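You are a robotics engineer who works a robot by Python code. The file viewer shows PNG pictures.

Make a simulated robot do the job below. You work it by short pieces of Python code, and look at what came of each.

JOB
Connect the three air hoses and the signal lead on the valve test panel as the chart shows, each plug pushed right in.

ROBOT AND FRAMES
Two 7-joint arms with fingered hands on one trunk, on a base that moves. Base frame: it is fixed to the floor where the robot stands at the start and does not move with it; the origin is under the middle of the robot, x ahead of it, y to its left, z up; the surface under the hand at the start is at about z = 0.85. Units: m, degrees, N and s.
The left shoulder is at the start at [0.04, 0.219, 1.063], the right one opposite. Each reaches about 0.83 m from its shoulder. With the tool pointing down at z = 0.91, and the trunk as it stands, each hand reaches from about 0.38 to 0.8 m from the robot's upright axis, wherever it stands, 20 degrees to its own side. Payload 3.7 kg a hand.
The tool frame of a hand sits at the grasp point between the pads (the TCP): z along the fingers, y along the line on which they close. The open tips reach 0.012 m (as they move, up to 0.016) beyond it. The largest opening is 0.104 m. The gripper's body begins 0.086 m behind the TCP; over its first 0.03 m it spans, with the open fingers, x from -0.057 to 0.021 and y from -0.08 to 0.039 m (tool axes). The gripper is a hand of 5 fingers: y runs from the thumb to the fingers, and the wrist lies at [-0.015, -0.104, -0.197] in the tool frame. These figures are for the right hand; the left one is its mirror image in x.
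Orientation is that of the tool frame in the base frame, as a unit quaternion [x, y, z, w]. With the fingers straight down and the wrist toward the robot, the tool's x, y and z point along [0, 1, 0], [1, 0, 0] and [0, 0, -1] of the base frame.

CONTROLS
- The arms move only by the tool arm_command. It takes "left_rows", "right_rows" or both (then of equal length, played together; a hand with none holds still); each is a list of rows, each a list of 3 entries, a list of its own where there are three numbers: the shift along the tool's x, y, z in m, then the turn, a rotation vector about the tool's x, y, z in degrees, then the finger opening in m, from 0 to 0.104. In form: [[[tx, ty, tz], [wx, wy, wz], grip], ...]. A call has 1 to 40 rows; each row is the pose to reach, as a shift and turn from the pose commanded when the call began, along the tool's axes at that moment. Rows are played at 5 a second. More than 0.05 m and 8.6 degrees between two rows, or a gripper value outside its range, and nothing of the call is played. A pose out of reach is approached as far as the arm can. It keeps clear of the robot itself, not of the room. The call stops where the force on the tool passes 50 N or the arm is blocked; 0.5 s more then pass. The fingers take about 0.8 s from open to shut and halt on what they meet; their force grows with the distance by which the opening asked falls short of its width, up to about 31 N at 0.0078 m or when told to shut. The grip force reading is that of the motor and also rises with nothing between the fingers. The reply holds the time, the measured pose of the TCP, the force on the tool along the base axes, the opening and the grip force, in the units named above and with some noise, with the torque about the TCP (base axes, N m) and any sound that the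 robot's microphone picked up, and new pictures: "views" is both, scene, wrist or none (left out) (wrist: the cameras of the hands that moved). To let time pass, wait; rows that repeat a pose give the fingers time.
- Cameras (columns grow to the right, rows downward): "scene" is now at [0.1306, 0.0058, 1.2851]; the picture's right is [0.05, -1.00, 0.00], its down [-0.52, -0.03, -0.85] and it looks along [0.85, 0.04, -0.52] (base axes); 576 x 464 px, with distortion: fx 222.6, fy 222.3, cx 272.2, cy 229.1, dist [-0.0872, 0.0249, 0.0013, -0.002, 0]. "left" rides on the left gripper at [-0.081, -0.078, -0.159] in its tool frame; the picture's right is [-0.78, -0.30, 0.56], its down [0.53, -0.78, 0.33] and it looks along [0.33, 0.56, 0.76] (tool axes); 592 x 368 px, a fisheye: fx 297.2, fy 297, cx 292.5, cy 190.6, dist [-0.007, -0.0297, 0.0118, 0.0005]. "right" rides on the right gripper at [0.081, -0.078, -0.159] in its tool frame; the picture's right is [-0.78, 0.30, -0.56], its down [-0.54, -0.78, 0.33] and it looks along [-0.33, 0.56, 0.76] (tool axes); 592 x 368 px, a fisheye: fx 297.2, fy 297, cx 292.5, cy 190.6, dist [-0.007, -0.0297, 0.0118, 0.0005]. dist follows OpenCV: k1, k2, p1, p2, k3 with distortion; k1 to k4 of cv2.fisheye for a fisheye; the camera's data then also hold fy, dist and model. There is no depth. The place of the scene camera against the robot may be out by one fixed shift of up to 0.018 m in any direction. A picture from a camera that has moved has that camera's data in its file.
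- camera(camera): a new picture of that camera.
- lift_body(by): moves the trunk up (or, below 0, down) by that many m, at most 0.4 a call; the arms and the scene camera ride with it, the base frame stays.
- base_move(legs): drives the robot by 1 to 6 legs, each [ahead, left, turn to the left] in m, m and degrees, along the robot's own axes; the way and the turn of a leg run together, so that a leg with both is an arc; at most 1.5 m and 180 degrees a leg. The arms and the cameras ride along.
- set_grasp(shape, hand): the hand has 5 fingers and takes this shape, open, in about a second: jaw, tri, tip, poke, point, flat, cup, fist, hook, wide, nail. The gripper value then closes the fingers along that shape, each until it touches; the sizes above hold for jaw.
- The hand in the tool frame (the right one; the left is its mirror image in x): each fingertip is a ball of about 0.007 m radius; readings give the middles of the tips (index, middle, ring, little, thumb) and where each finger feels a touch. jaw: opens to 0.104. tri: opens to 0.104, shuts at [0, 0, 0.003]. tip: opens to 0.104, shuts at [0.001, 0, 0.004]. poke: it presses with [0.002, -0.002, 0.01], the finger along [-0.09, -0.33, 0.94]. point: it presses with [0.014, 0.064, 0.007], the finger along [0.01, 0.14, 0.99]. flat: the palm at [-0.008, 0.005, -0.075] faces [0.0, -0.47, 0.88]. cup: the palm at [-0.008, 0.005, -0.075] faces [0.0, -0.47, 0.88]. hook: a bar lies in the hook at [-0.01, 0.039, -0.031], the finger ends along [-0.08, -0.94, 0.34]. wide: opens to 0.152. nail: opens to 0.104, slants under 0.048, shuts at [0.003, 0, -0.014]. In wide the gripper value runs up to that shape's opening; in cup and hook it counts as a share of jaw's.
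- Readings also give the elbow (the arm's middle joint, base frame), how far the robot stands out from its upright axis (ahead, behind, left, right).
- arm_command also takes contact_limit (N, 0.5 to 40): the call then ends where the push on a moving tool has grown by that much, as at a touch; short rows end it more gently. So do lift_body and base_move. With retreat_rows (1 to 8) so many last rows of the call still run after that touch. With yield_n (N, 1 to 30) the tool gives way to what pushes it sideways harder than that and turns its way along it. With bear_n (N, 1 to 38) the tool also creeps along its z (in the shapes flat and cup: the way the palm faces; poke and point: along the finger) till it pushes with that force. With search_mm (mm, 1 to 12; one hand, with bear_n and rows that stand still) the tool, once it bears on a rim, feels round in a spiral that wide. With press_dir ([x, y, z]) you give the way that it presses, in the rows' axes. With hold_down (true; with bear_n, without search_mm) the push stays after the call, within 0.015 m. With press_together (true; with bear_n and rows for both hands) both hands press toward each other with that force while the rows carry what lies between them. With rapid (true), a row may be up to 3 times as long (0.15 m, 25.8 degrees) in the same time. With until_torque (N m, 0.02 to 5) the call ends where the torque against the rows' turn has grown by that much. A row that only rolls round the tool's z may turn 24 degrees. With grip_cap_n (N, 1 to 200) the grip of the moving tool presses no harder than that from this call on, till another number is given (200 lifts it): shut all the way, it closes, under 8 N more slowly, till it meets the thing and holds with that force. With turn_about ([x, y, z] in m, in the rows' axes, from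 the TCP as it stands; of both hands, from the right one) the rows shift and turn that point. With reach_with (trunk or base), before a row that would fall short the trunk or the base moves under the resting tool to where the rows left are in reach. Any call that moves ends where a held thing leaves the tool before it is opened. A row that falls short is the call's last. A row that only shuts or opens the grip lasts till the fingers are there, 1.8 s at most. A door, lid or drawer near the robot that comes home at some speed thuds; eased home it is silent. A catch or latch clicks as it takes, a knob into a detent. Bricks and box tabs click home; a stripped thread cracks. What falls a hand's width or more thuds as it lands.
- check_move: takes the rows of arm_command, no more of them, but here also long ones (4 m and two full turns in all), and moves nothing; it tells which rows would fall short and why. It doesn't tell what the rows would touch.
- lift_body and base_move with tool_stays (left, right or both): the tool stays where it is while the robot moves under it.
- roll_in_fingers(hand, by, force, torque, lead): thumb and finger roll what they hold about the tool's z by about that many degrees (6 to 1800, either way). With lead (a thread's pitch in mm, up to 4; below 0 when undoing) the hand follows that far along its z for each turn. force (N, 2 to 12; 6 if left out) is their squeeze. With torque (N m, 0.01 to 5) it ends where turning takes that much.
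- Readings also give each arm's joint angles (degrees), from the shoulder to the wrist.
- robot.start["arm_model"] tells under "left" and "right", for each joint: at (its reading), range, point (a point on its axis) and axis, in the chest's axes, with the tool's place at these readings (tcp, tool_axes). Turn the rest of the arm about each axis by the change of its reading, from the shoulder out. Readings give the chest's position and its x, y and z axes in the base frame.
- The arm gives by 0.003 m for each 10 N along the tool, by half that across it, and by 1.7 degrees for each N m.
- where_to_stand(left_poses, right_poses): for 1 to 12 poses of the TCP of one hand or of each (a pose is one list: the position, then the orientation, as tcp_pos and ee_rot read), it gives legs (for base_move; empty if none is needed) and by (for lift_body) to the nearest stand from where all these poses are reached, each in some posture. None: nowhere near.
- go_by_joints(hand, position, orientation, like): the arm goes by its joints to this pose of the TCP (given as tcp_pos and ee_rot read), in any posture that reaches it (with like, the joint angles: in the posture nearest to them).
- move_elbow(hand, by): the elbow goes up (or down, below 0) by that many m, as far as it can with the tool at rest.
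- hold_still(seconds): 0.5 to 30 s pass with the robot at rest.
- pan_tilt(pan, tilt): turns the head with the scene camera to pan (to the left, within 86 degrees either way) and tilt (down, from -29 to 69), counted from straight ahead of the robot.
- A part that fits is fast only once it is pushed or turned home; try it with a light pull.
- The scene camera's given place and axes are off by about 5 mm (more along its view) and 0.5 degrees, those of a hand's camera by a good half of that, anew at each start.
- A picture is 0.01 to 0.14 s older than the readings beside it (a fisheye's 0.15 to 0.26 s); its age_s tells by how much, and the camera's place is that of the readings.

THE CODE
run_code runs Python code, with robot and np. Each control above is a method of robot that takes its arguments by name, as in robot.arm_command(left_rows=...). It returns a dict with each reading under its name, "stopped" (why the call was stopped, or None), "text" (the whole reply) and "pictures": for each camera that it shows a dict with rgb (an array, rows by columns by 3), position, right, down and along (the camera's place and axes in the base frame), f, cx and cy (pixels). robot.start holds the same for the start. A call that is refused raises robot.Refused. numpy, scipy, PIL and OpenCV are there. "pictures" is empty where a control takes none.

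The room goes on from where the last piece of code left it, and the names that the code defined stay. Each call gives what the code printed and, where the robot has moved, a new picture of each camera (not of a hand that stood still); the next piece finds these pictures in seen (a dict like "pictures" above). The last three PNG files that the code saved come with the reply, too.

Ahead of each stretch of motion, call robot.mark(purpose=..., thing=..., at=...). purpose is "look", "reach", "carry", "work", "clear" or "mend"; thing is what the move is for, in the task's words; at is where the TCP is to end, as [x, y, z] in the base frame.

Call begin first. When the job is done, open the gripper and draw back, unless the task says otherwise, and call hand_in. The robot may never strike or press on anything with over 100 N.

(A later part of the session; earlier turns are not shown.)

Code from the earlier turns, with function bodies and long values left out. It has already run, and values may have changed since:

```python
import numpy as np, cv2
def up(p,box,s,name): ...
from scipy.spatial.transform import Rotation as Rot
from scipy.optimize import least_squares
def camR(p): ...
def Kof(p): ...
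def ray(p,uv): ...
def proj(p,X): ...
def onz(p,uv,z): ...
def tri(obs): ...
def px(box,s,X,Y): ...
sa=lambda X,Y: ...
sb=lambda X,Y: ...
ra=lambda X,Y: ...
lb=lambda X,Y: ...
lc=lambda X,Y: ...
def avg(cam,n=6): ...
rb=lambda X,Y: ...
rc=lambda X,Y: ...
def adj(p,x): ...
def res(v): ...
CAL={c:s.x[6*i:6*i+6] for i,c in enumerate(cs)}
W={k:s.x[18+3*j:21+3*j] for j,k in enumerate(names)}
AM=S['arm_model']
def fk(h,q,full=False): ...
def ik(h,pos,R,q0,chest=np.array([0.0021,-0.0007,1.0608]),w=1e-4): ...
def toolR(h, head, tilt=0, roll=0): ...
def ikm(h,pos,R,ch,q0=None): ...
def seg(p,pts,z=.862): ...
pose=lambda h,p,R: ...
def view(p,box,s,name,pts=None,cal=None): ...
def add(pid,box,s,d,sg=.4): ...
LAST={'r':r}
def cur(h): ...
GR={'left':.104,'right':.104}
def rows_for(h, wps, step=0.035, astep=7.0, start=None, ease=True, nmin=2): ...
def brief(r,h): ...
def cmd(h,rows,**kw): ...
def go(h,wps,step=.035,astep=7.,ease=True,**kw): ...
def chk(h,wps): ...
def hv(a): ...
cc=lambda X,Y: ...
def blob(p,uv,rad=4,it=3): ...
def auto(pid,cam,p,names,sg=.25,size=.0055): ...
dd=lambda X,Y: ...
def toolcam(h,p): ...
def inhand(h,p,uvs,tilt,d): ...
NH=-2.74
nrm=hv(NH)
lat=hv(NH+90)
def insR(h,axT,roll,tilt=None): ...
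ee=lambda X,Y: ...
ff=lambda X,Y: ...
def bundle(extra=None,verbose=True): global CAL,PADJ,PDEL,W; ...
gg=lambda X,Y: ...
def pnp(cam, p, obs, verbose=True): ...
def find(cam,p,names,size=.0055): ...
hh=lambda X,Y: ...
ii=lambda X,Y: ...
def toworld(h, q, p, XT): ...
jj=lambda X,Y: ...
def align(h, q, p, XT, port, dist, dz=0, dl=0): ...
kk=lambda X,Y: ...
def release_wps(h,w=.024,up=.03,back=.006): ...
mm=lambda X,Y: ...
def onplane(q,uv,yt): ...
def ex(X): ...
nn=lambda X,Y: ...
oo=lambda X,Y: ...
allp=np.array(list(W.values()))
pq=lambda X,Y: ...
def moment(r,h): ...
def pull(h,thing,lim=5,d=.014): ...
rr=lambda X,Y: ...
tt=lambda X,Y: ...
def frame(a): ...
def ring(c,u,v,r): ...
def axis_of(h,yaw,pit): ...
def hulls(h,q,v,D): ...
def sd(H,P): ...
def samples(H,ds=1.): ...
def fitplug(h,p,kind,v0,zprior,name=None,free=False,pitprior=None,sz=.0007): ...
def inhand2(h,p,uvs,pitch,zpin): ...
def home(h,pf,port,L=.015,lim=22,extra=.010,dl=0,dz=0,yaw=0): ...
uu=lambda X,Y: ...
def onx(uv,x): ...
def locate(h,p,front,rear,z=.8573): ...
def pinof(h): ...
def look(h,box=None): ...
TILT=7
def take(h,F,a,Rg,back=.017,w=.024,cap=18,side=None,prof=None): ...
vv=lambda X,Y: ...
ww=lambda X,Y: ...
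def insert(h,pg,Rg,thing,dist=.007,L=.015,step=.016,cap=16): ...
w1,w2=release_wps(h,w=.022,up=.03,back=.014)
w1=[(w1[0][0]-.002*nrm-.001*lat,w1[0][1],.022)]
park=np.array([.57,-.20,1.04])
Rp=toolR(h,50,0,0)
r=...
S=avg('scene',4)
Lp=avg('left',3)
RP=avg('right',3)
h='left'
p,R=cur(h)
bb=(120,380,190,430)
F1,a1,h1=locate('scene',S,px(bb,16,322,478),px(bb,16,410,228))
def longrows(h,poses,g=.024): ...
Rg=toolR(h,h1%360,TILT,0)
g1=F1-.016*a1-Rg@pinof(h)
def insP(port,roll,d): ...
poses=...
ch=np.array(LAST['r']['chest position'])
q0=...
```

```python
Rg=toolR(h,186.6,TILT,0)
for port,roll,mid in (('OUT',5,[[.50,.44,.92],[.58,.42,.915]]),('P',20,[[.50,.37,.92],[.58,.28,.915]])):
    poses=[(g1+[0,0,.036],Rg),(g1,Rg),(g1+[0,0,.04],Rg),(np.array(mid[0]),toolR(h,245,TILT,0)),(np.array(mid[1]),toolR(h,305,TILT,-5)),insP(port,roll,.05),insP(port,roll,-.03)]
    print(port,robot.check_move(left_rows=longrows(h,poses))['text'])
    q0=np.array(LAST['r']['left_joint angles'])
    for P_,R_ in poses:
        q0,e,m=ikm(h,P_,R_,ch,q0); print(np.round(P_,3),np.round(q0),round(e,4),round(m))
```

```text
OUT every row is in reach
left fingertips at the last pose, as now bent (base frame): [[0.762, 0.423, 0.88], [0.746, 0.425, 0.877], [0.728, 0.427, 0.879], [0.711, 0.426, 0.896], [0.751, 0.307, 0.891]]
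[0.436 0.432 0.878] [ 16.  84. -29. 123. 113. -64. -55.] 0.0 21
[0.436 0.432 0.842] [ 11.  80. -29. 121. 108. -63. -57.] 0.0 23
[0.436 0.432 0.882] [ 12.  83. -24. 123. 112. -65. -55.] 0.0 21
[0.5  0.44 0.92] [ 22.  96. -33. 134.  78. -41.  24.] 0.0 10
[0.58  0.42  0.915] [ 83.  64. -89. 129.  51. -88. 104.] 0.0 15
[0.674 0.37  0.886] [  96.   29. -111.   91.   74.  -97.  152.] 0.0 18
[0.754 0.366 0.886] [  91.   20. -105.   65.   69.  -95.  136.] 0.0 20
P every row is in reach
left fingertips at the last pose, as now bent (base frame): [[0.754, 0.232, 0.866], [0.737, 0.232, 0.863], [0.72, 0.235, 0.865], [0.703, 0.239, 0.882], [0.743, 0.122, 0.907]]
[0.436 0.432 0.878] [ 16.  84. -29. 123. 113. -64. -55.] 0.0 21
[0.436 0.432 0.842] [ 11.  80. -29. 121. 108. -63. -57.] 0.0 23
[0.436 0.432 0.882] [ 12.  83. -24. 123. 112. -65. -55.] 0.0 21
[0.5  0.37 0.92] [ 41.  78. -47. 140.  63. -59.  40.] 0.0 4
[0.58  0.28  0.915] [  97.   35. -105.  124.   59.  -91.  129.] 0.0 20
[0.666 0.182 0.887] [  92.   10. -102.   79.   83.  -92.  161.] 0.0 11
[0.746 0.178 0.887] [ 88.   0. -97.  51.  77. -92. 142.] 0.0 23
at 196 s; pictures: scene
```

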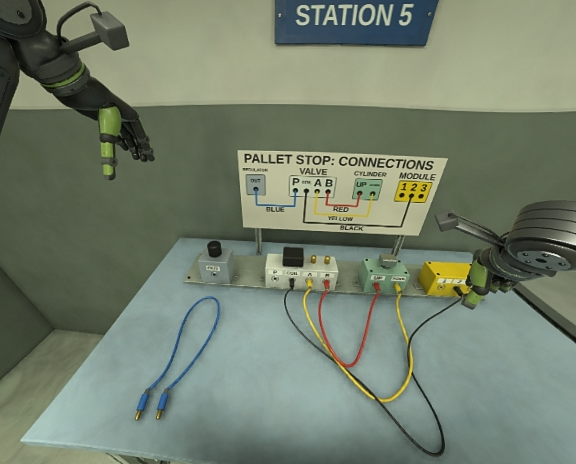

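```python
h='left'
Rg=toolR(h,186.6,TILT,0); g1=F1-.016*a1-Rg@pinof(h)
robot.mark(purpose='reach',thing='blue hose plug',at=g1.tolist())
r=robot.set_grasp(shape='nail',hand='left'); LAST['r']=r; GR[h]=.104; brief(r,h)
p,R=cur(h)
rows=rows_for(h,[(g1+[.03,.004,.13],toolR(h,203,5,0),.04),(g1+[0,0,.036],Rg,.024)],.035,7)
t=robot.check_move(left_rows=rows)['text']; print(len(rows),t[:200])
if t.startswith('every'):
    r=cmd(h,rows,grip_cap_n=16)
    A=avg('left',4); view(A,(225,160,385,330),8,'a.png')
    from PIL import Image
    M=np.array(A['rgb'])[:,::-1]; M=np.roll(M,-6,axis=1)  # mirror about cx
    Image.fromarray(np.vstack([M,np.array(RP['rgb'])]).astype(np.uint8)).resize((1184,1472),Image.BICUBIC).save('b.png')
    print(r[h+'_fingertips'])
```

```text
t 197.2 stop: None | pos [0.6508 0.4476 1.263 ] F [0.1, -0.4, -0.3] T [0.02, 0.0, -0.01] w 0.0979 gf 0.1 q [104.3, 42.7, -45.9, 84.6, 68.9, -115.2, 30.7]
15 every row is in reach
left fingertips at the last pose, as now bent (base frame): [[0.442, 0.374, 0.877], [0.449, 0.437, 0.922], [0.465, 0.443, 0.927], [0.478, 0.446, 0.934], [0.429, 0.491, 0.877]]
t 201.5 stop: None | pos [0.4371 0.4308 0.8799] F [-0.5, -0.5, 0.4] T [0.0, 0.04, 0.02] w 0.0244 gf 0.1 q [51.3, 87.3, -66.4, 123.7, 115.6, -60.2, -57.0]
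    left joints allow a turn about the tool's z of : [160.0, -50.0]
[[-0.0023, 0.0203, -0.0142], [0.0092, -0.003, -0.0467], [0.0249, -0.006, -0.0551], [0.0366, -0.0078, -0.0617], [-0.002, -0.0202, -0.0143]]
at 202 s; pictures: scene, left, a.png, b.png
```

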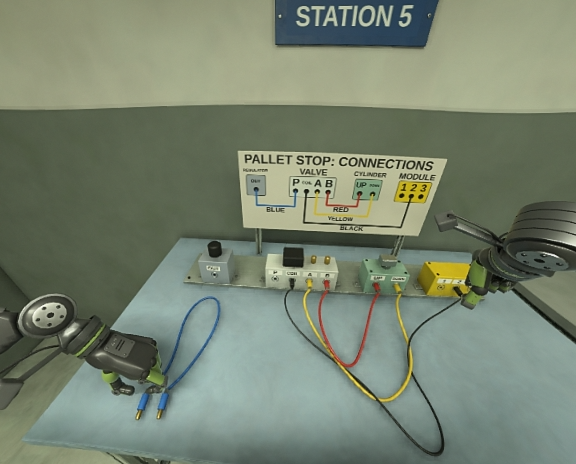

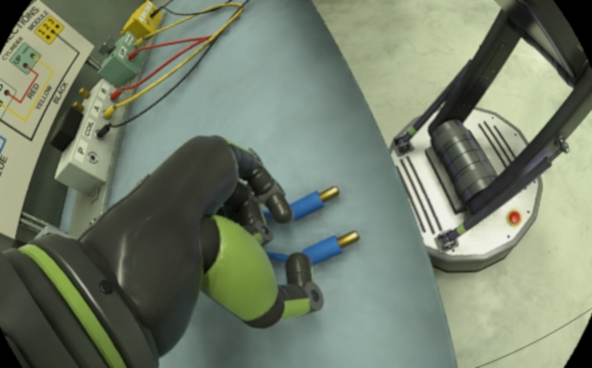

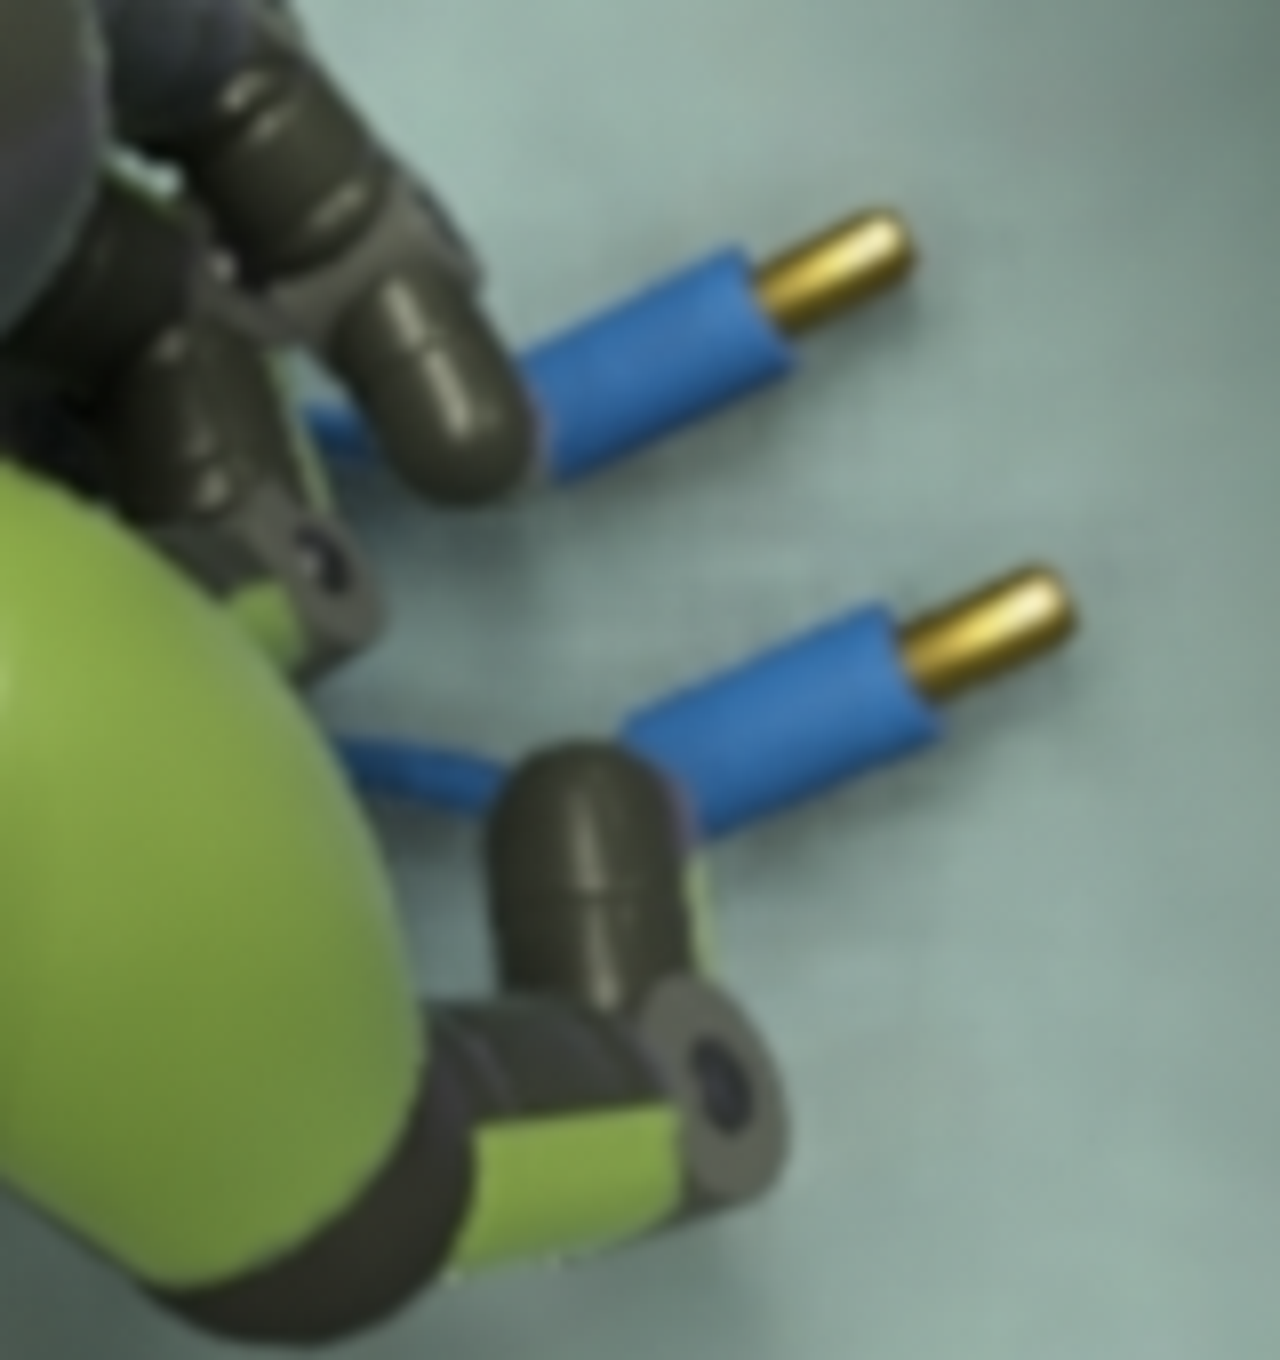

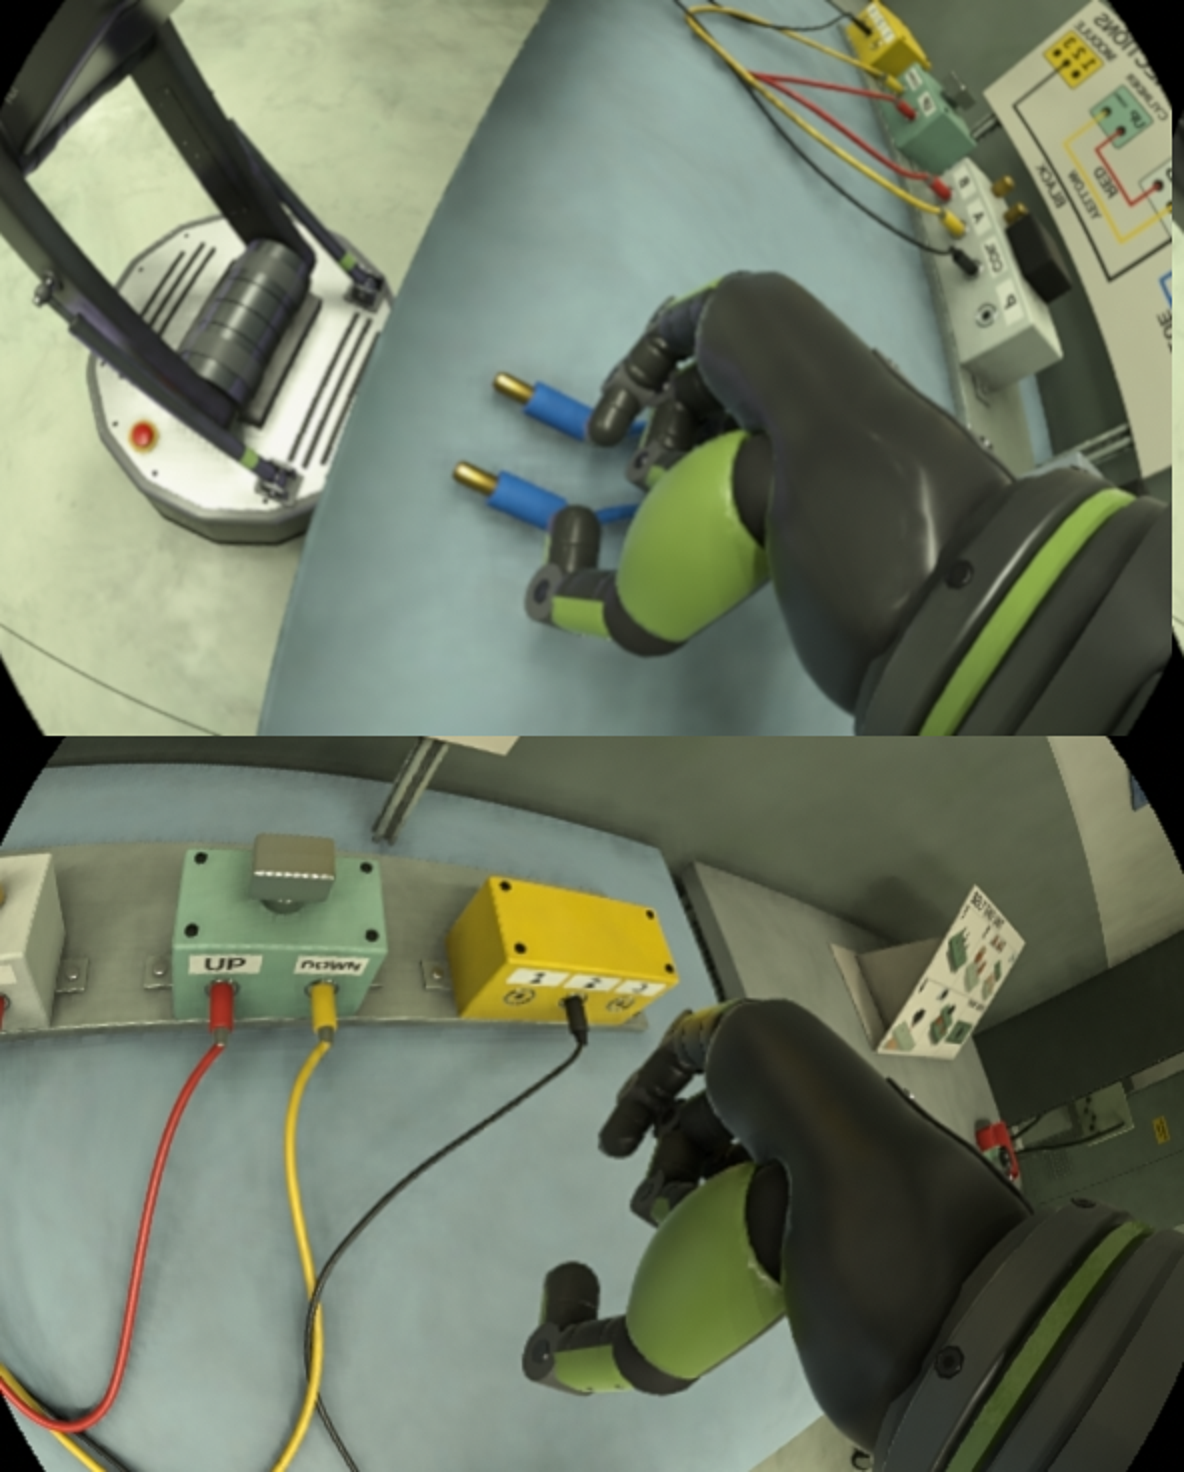

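```python
rd=LAST['r']
def tipcirc(h,pic,tips,box,name,cal=None):
    import cv2
    c=toolcam(h,pic); im=cv2.resize(np.array(pic['rgb'])[box[1]:box[3],box[0]:box[2]].astype(np.uint8),None,fx=8,fy=8,interpolation=cv2.INTER_CUBIC)
    im=np.clip(255*(im/255.)**.6,0,255).astype(np.uint8)
    for t in (tips[0],tips[4]):
        u=proj(c,np.array(t))[0]; d=np.linalg.norm(np.array(t)-c['position']); rad=297*.007/d
        X=(u-np.array(box[:2])+.5)*8-.5; print(h,X.round(0),round(rad*8)); cv2.circle(im,(int(X[0]),int(X[1])),int(rad*8),(255,0,255),1)
    Image.fromarray(im).save(name)
tipcirc('left',A,rd['left_fingertips'],(245,180,345,310),'a.png')
tipcirc('right',RP,rd['right_fingertips'],(245,180,345,310),'b.png')
view(A,(0,0,260,260),5,'c.png',allp,CAL['left'])
```

```text
left [266. 248.] 86
left [409. 696.] 94
right [503. 173.] 85
right [310. 776.] 97
at 202 s; pictures: a.png, b.png, c.png
```

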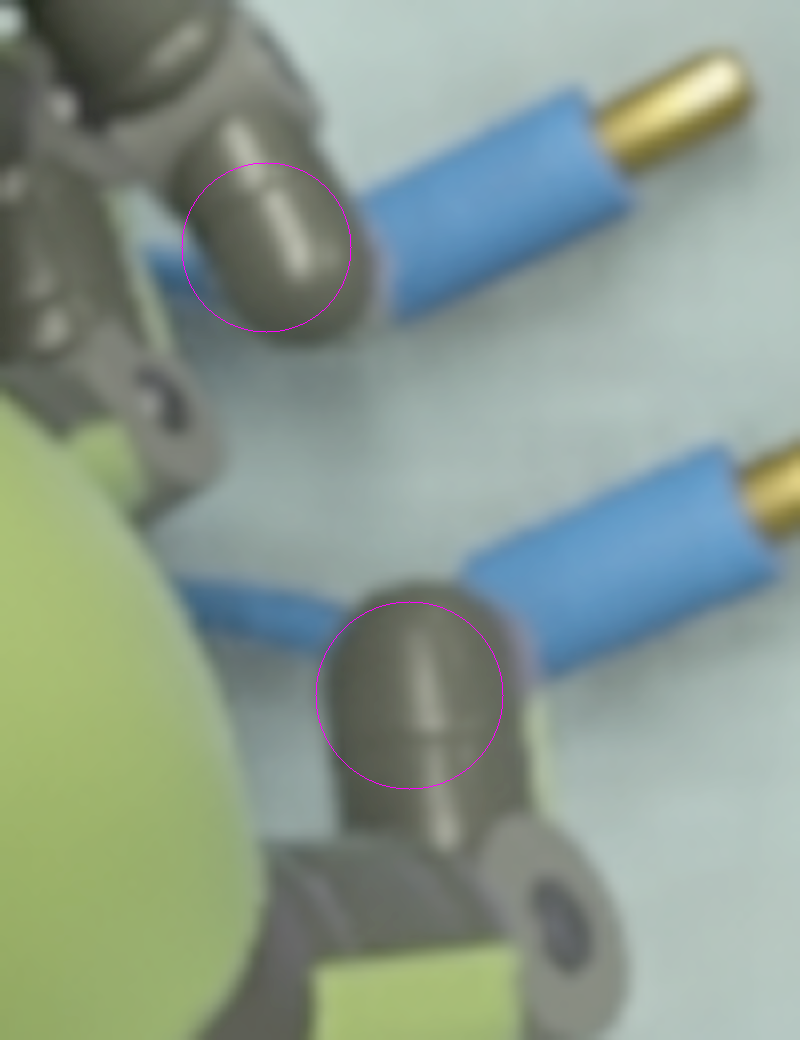

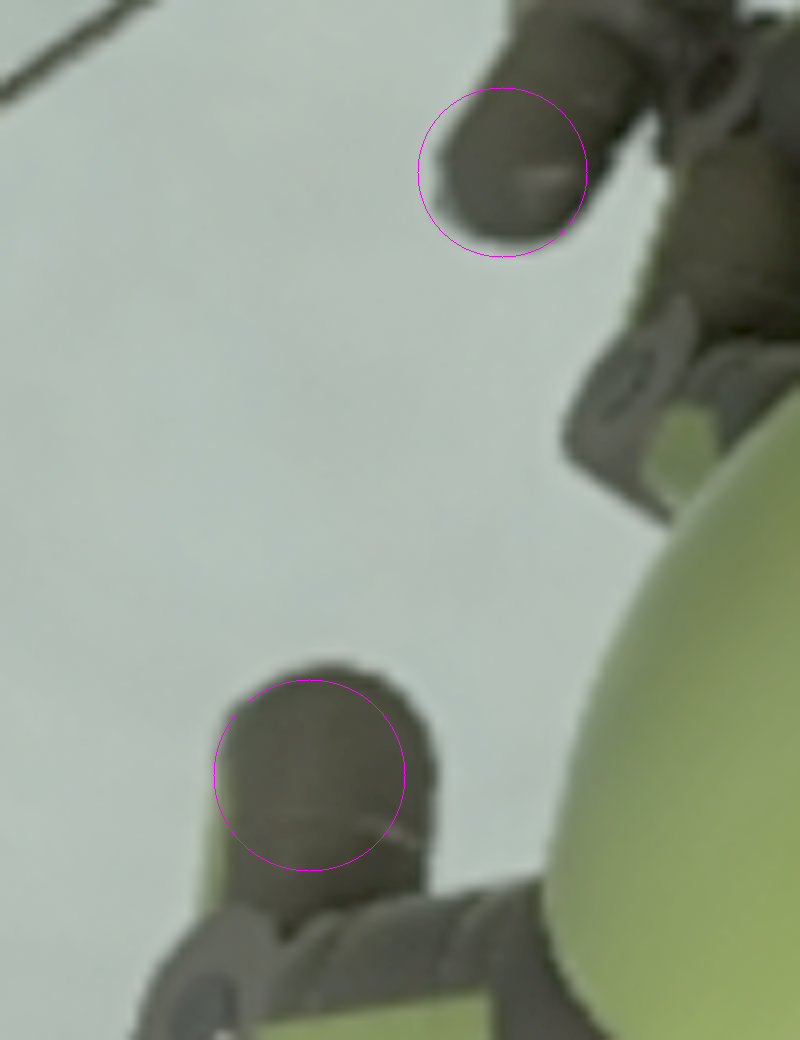

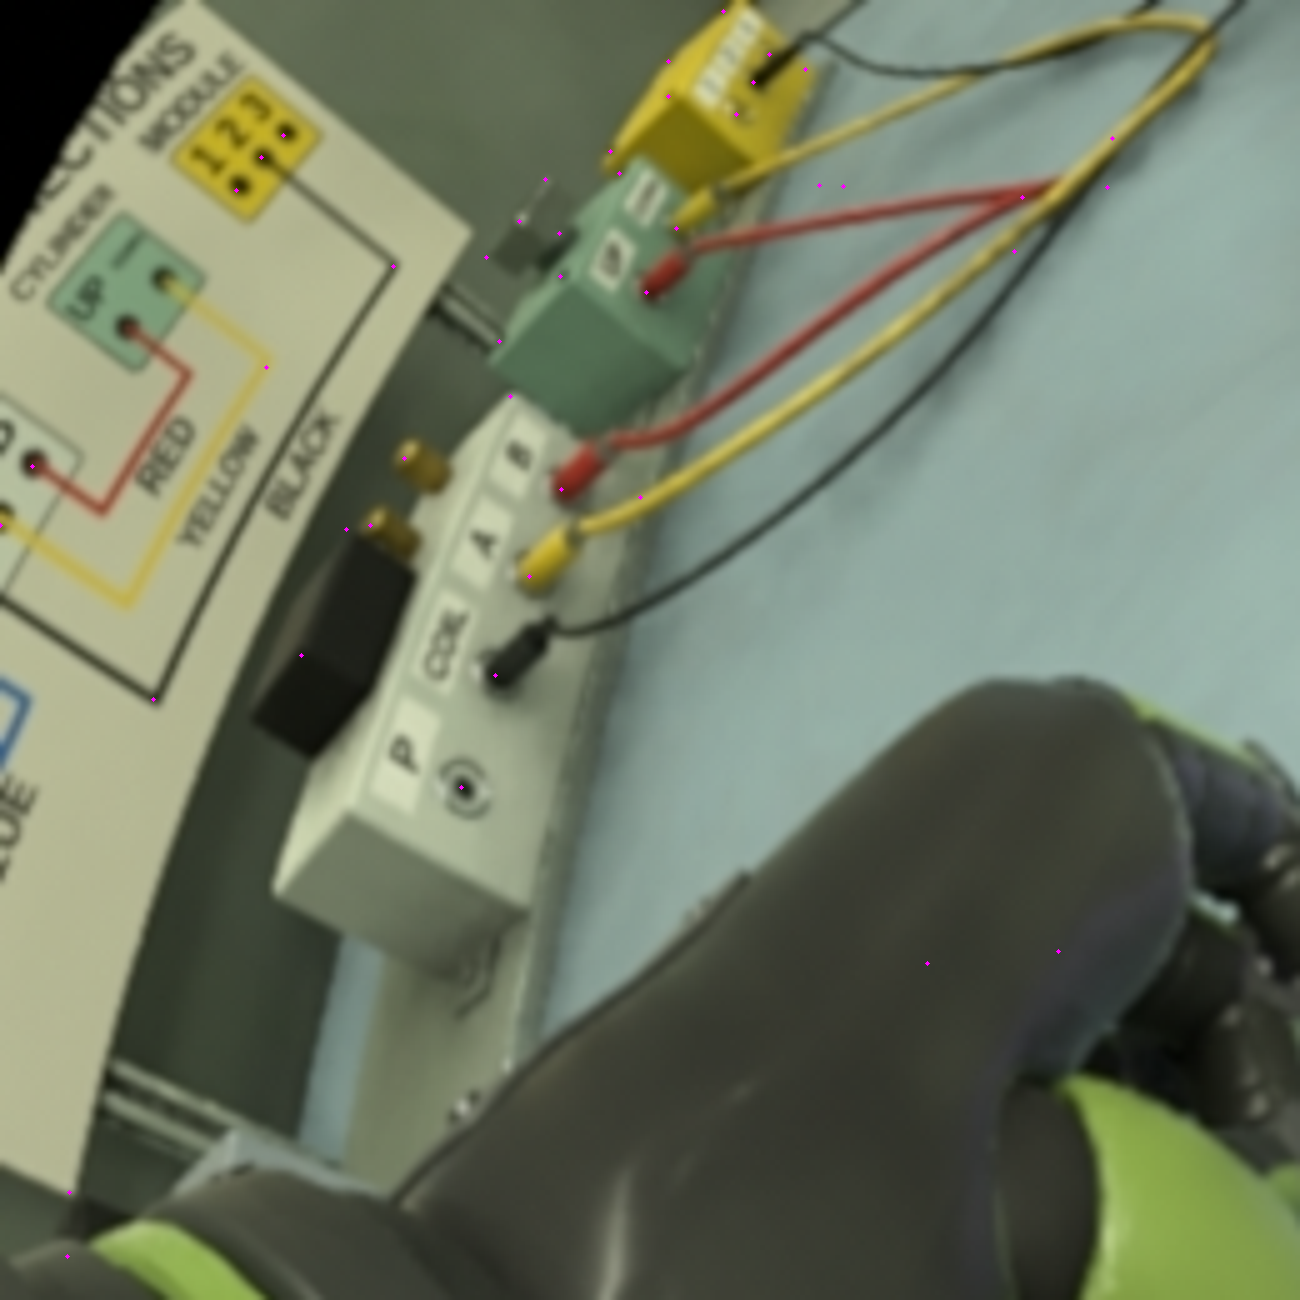

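```python
def match(pic,uvs,cam):
    q=adj(pic,CAL[cam]); ks=[k for k in W if not k.endswith('tip') and not k.endswith('end')]; U=proj(q,np.array([W[k] for k in ks])); o={}
    for uv in uvs:
        d=np.linalg.norm(U-uv,axis=1); i=d.argmin()
        if d[i]<2.5: o[ks[i]]=np.array(uv)
    return o
b5=(0,0,260,260)
oA=match(A,[px(b5,5,*u) for u in [(464,788),(241,186),(264,158),(287,133),(397,263),(268,361),(157,703),(35,463),(73,1194)]],'left')
b2_=(0,0,592,368)
oL=match(Lp,[px(b2_,2,*u) for u in [(717,367),(762,460),(794,83),(814,129),(956,91),(796,215),(1004,315),(1142,121),(1176,154),(844,417)]],'left')
print(list(oA),list(oL))
tb=(245,180,345,310); tipsU=np.array([px(tb,8,298,268),px(tb,8,425,682)]); tipsX=np.array([rd['left_fingertips'][0],rd['left_fingertips'][4]])
cal0=CAL['left'].copy(); psig=np.r_[[.001]*3,[np.radians(.15)]*3]; csig=np.r_[[.002]*3,[np.radians(.25)]*3]
def f(v):
    c=v[:6]; CAL['left']=c; res=[(c-cal0)/csig]
    for i,(pic,o) in enumerate(((A,oA),(Lp,oL))):
        d=v[6+6*i:12+6*i]; res.append(d/psig)
        res.append(((proj(adj(pic,c+d),np.array([W[k] for k in o]))-np.array(list(o.values())))/.6).ravel())
    res.append(((proj(toolcam('left',A),tipsX)-tipsU)/1.).ravel())
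    return np.concatenate(res)
s=least_squares(f,np.r_[cal0,np.zeros(12)],x_scale=np.r_[csig,psig,psig]); CAL['left']=s.x[:6].copy(); print(cal0,CAL['left'],np.round(s.fun[-4:],1))
lb=(225,160,385,330); tl=lambda X,Y:px(lb,8,X,Y)
F1,a1,h1=locate(h,A,tl(915,667),tl(662,778))
F2,a2,h2=locate(h,A,tl(770,305),tl(535,420))
print(F1-F2, (F1-F2)@np.cross(a1,[0,0,1]))
```

```text
['P', 'ch1', 'ch2', 'ch3', 'chK', 'chY', 'chK2', 'chB', 'chBL'] ['pl2', 'pl1', 'chOUT', 'chBlu', 'chK2', 'chBL', 'P', 'sc2', 'sc1', 'OUT']
[ 0.0004  0.0009 -0.0021  0.0008 -0.0024 -0.0047] [-0.001   0.0004 -0.0021 -0.0004 -0.0029 -0.0049] [-1.6 -2.1  0.6  2.2]
front [0.417  0.4312 0.8573] len 0.02542045756248149 heading -176.94038435327587
front [0.4206 0.3918 0.8573] len 0.02613697394825514 heading -177.17501431977797
[-0.0036  0.0394  0.    ] 0.039572397971812084
at 202 s; pictures: none, as the robot has not moved
```

```python
a1=hv(184); Rg=toolR(h,184,TILT,3); pc=F1+[.0005,0,0]-.016*a1; grasp=pc-Rg@pinof(h)
side=-Rg[:,1]*[1,1,0]; side/=np.linalg.norm(side); print(side,grasp)
prof=[(17,.5),(10,3),(6,7),(3,10.5),(.5,12.5),(-4,12.5)]
wps=[(grasp+s_*.001*side+[0,0,hh*.001],Rg,.024) for hh,s_ in prof]
r=go(h,wps,step=.004,contact_limit=2.5,ease=False,views='wrist')
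p,R=cur(h); pin=p+R@pinof(h); print('pinch',pin,'aim',pc)
A=avg('left',3); view(A,lb,8,'a.png')
S=robot.camera(camera='scene')['pictures']['scene']; view(S,(95,360,195,440),12,'b.png')
```

```text
[-0.0698  0.9976 -0.    ] [0.4348 0.4307 0.8425]
t 204.2 stop: stopped in row 11 (left hand): the force on the tool changed by as much as was asked; the commanded pose now lies on the row's line, as far along as the tool got | pos [0.4319 0.4395 0.8493] F [-0.3, 0.3, 0.0] T [0.03, 0.02, 0.0] w 0.0239 gf 0.1 q [47.0, 87.2, -68.9, 120.0, 118.6, -56.9, -67.6]
    left joints allow a turn about the tool's z of : [160.0, -40.0]
    stopped in row 11 (left hand) : the force on the tool changed by as much as was asked; the commanded pose now lies on the row's line, as far along as the tool got
pinch [0.4306 0.4411 0.8641] aim [0.4335 0.4323 0.8573]
at 204 s; pictures: scene, left, a.png, b.png
```

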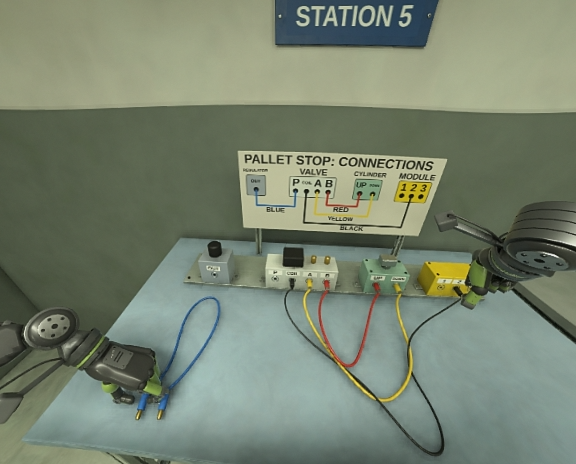

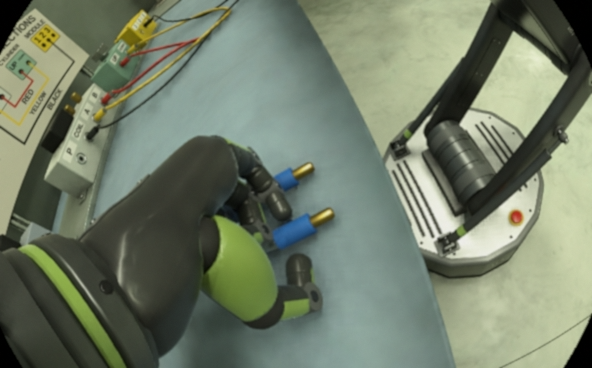

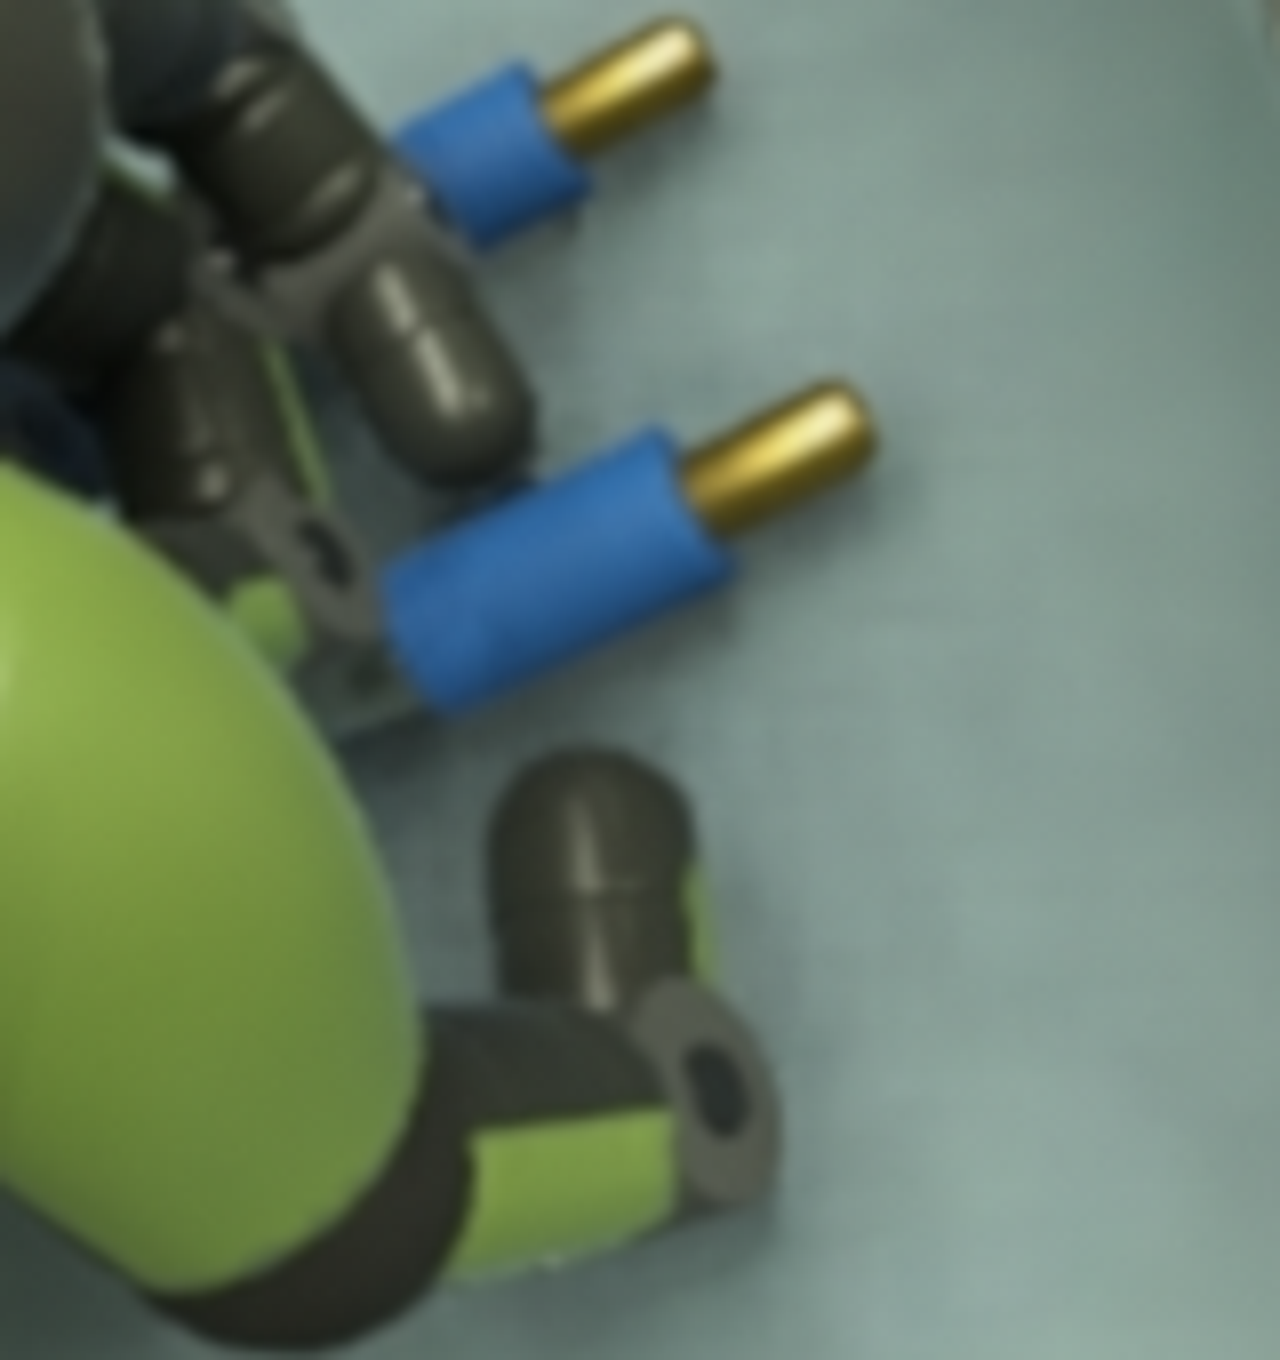

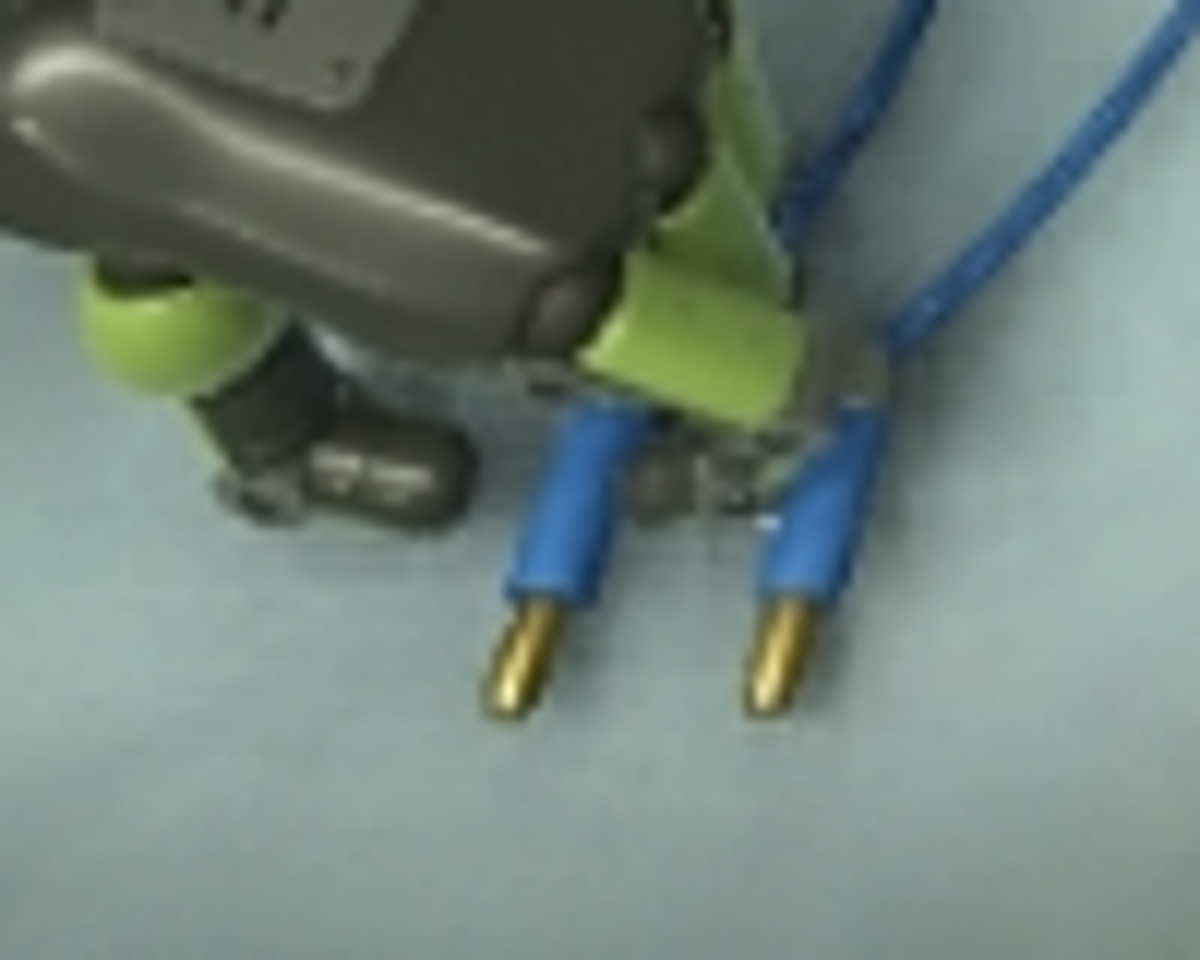

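```python
F1n,a1n,h1n=locate(h,A,tl(700,500),tl(418,643))
F2n,_,_=locate(h,A,tl(557,125),tl(440,187))
print(F1n-F1,F2n-F2)
p,R=cur(h); tips=[p+R@np.array(t) for t in LAST['r']['left_fingertips']]
for nm,t in (('index',tips[0]),('thumb',tips[4])): print(nm,t.round(4),'lat to b1',round(1000*(t-F1n)@side,1),'to b2',round(1000*(t-F2n)@side,1),'back',round(-1000*(t-F1n)@a1n,1))
print(LAST['r']['text'].split('right_tcp_pos')[0])
print(np.degrees(Rot.from_matrix(Rg.T@R).as_rotvec()))
```

```text
front [0.4148 0.4313 0.8573] len 0.026899036031910573 heading -177.12850928374655
front [0.418  0.3906 0.8573] len 0.012366659630227372 heading -179.3603584385134
[-0.0022  0.0001  0.    ] [-0.0026 -0.0012  0.    ]
index [0.4335 0.4208 0.8627] lat to b1 -11.8 to b2 29.1 back 18.1
thumb [0.4301 0.4603 0.8628] lat to b1 27.8 to b2 68.7 back 16.8
t: 204.2
left_tcp_pos: [0.4319, 0.4395, 0.8493]
left_ee_rot: [0.997, 0.035, -0.06, 0.026]
left_contact_force: [-0.3, 0.3, 0.0]
left_ft_torque: [0.03, 0.02, 0.0]
left_grip_width: 0.0239
left_grasp_force: 0.1
left_shape: nail
left_fingertips: [[-0.0013, 0.0194, -0.0124], [0.0092, -0.003, -0.0467], [0.0249, -0.006, -0.0551], [0.0366, -0.0078, -0.0617], [-0.002, -0.0202, -0.0143]]
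left_joint angles: [47.0, 87.2, -68.9, 120.0, 118.6, -56.9, -67.6]
left_elbow: [0.2233, 0.6978, 1.135]

[ 0.243   0.0216 -0.2189]
at 204 s; pictures: none, as the robot has not moved
```

```python
p,R=cur(h); pin=p+R@pinof(h)
def pose_at(pt,roll,hd=183.3):
    Rr=toolR(h,hd,TILT,roll); return pt-Rr@pinof(h),Rr
b_=pin+.0008*a1
wl=[(b_-.003*side,4.5,.0205),(b_-.0055*side+[0,0,-.001],6,.017),(b_-.0055*side+[0,0,-.004],6,.017),(b_-.0055*side+[0,0,-.007],6,.017),(b_-.0055*side+[0,0,-.010],6,.017)]
rows=[]
for pt,ro,w in wl:
    P_,R_=pose_at(pt,ro); rows.append([(R.T@(P_-p)).round(5).tolist(),np.degrees(Rot.from_matrix(R.T@R_).as_rotvec()).round(3).tolist(),w])
r=cmd(h,rows,contact_limit=2.5,views='wrist')
p,R=cur(h); pin=p+R@pinof(h); print('pinch',pin,r['left_fingertips'])
A=avg('left',3); view(A,lb,8,'a.png')
S=avg('scene',3); view(S,(95,360,195,440),12,'b.png')
```

```text
t 205.9 stop: stopped in row 5 (left hand): the force on the tool changed by as much as was asked; the commanded pose now lies on the row's line, as far along as the tool got | pos [0.4315 0.4335 0.8452] F [0.2, -0.5, 1.9] T [0.04, 0.0, 0.0] w 0.0172 gf 0.0 q [45.7, 86.5, -69.4, 118.4, 122.3, -56.2, -72.5]
    left_touch : [None, None, None, None, [0.0021, -0.0175, -0.0078]]
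    left joints allow a turn about the tool's z of : [150.0, -40.0]
    stopped in row 5 (left hand) : the force on the tool changed by as much as was asked; the commanded pose now lies on the row's line, as far along as the tool got
pinch [0.4302 0.436  0.8599] [[-0.0032, 0.0158, -0.0128], [0.0093, -0.0035, -0.047], [0.0249, -0.006, -0.0551], [0.0363, -0.0076, -0.0611], [-0.0023, -0.0158, -0.0143]]
at 206 s; pictures: scene, left, a.png, b.png
```

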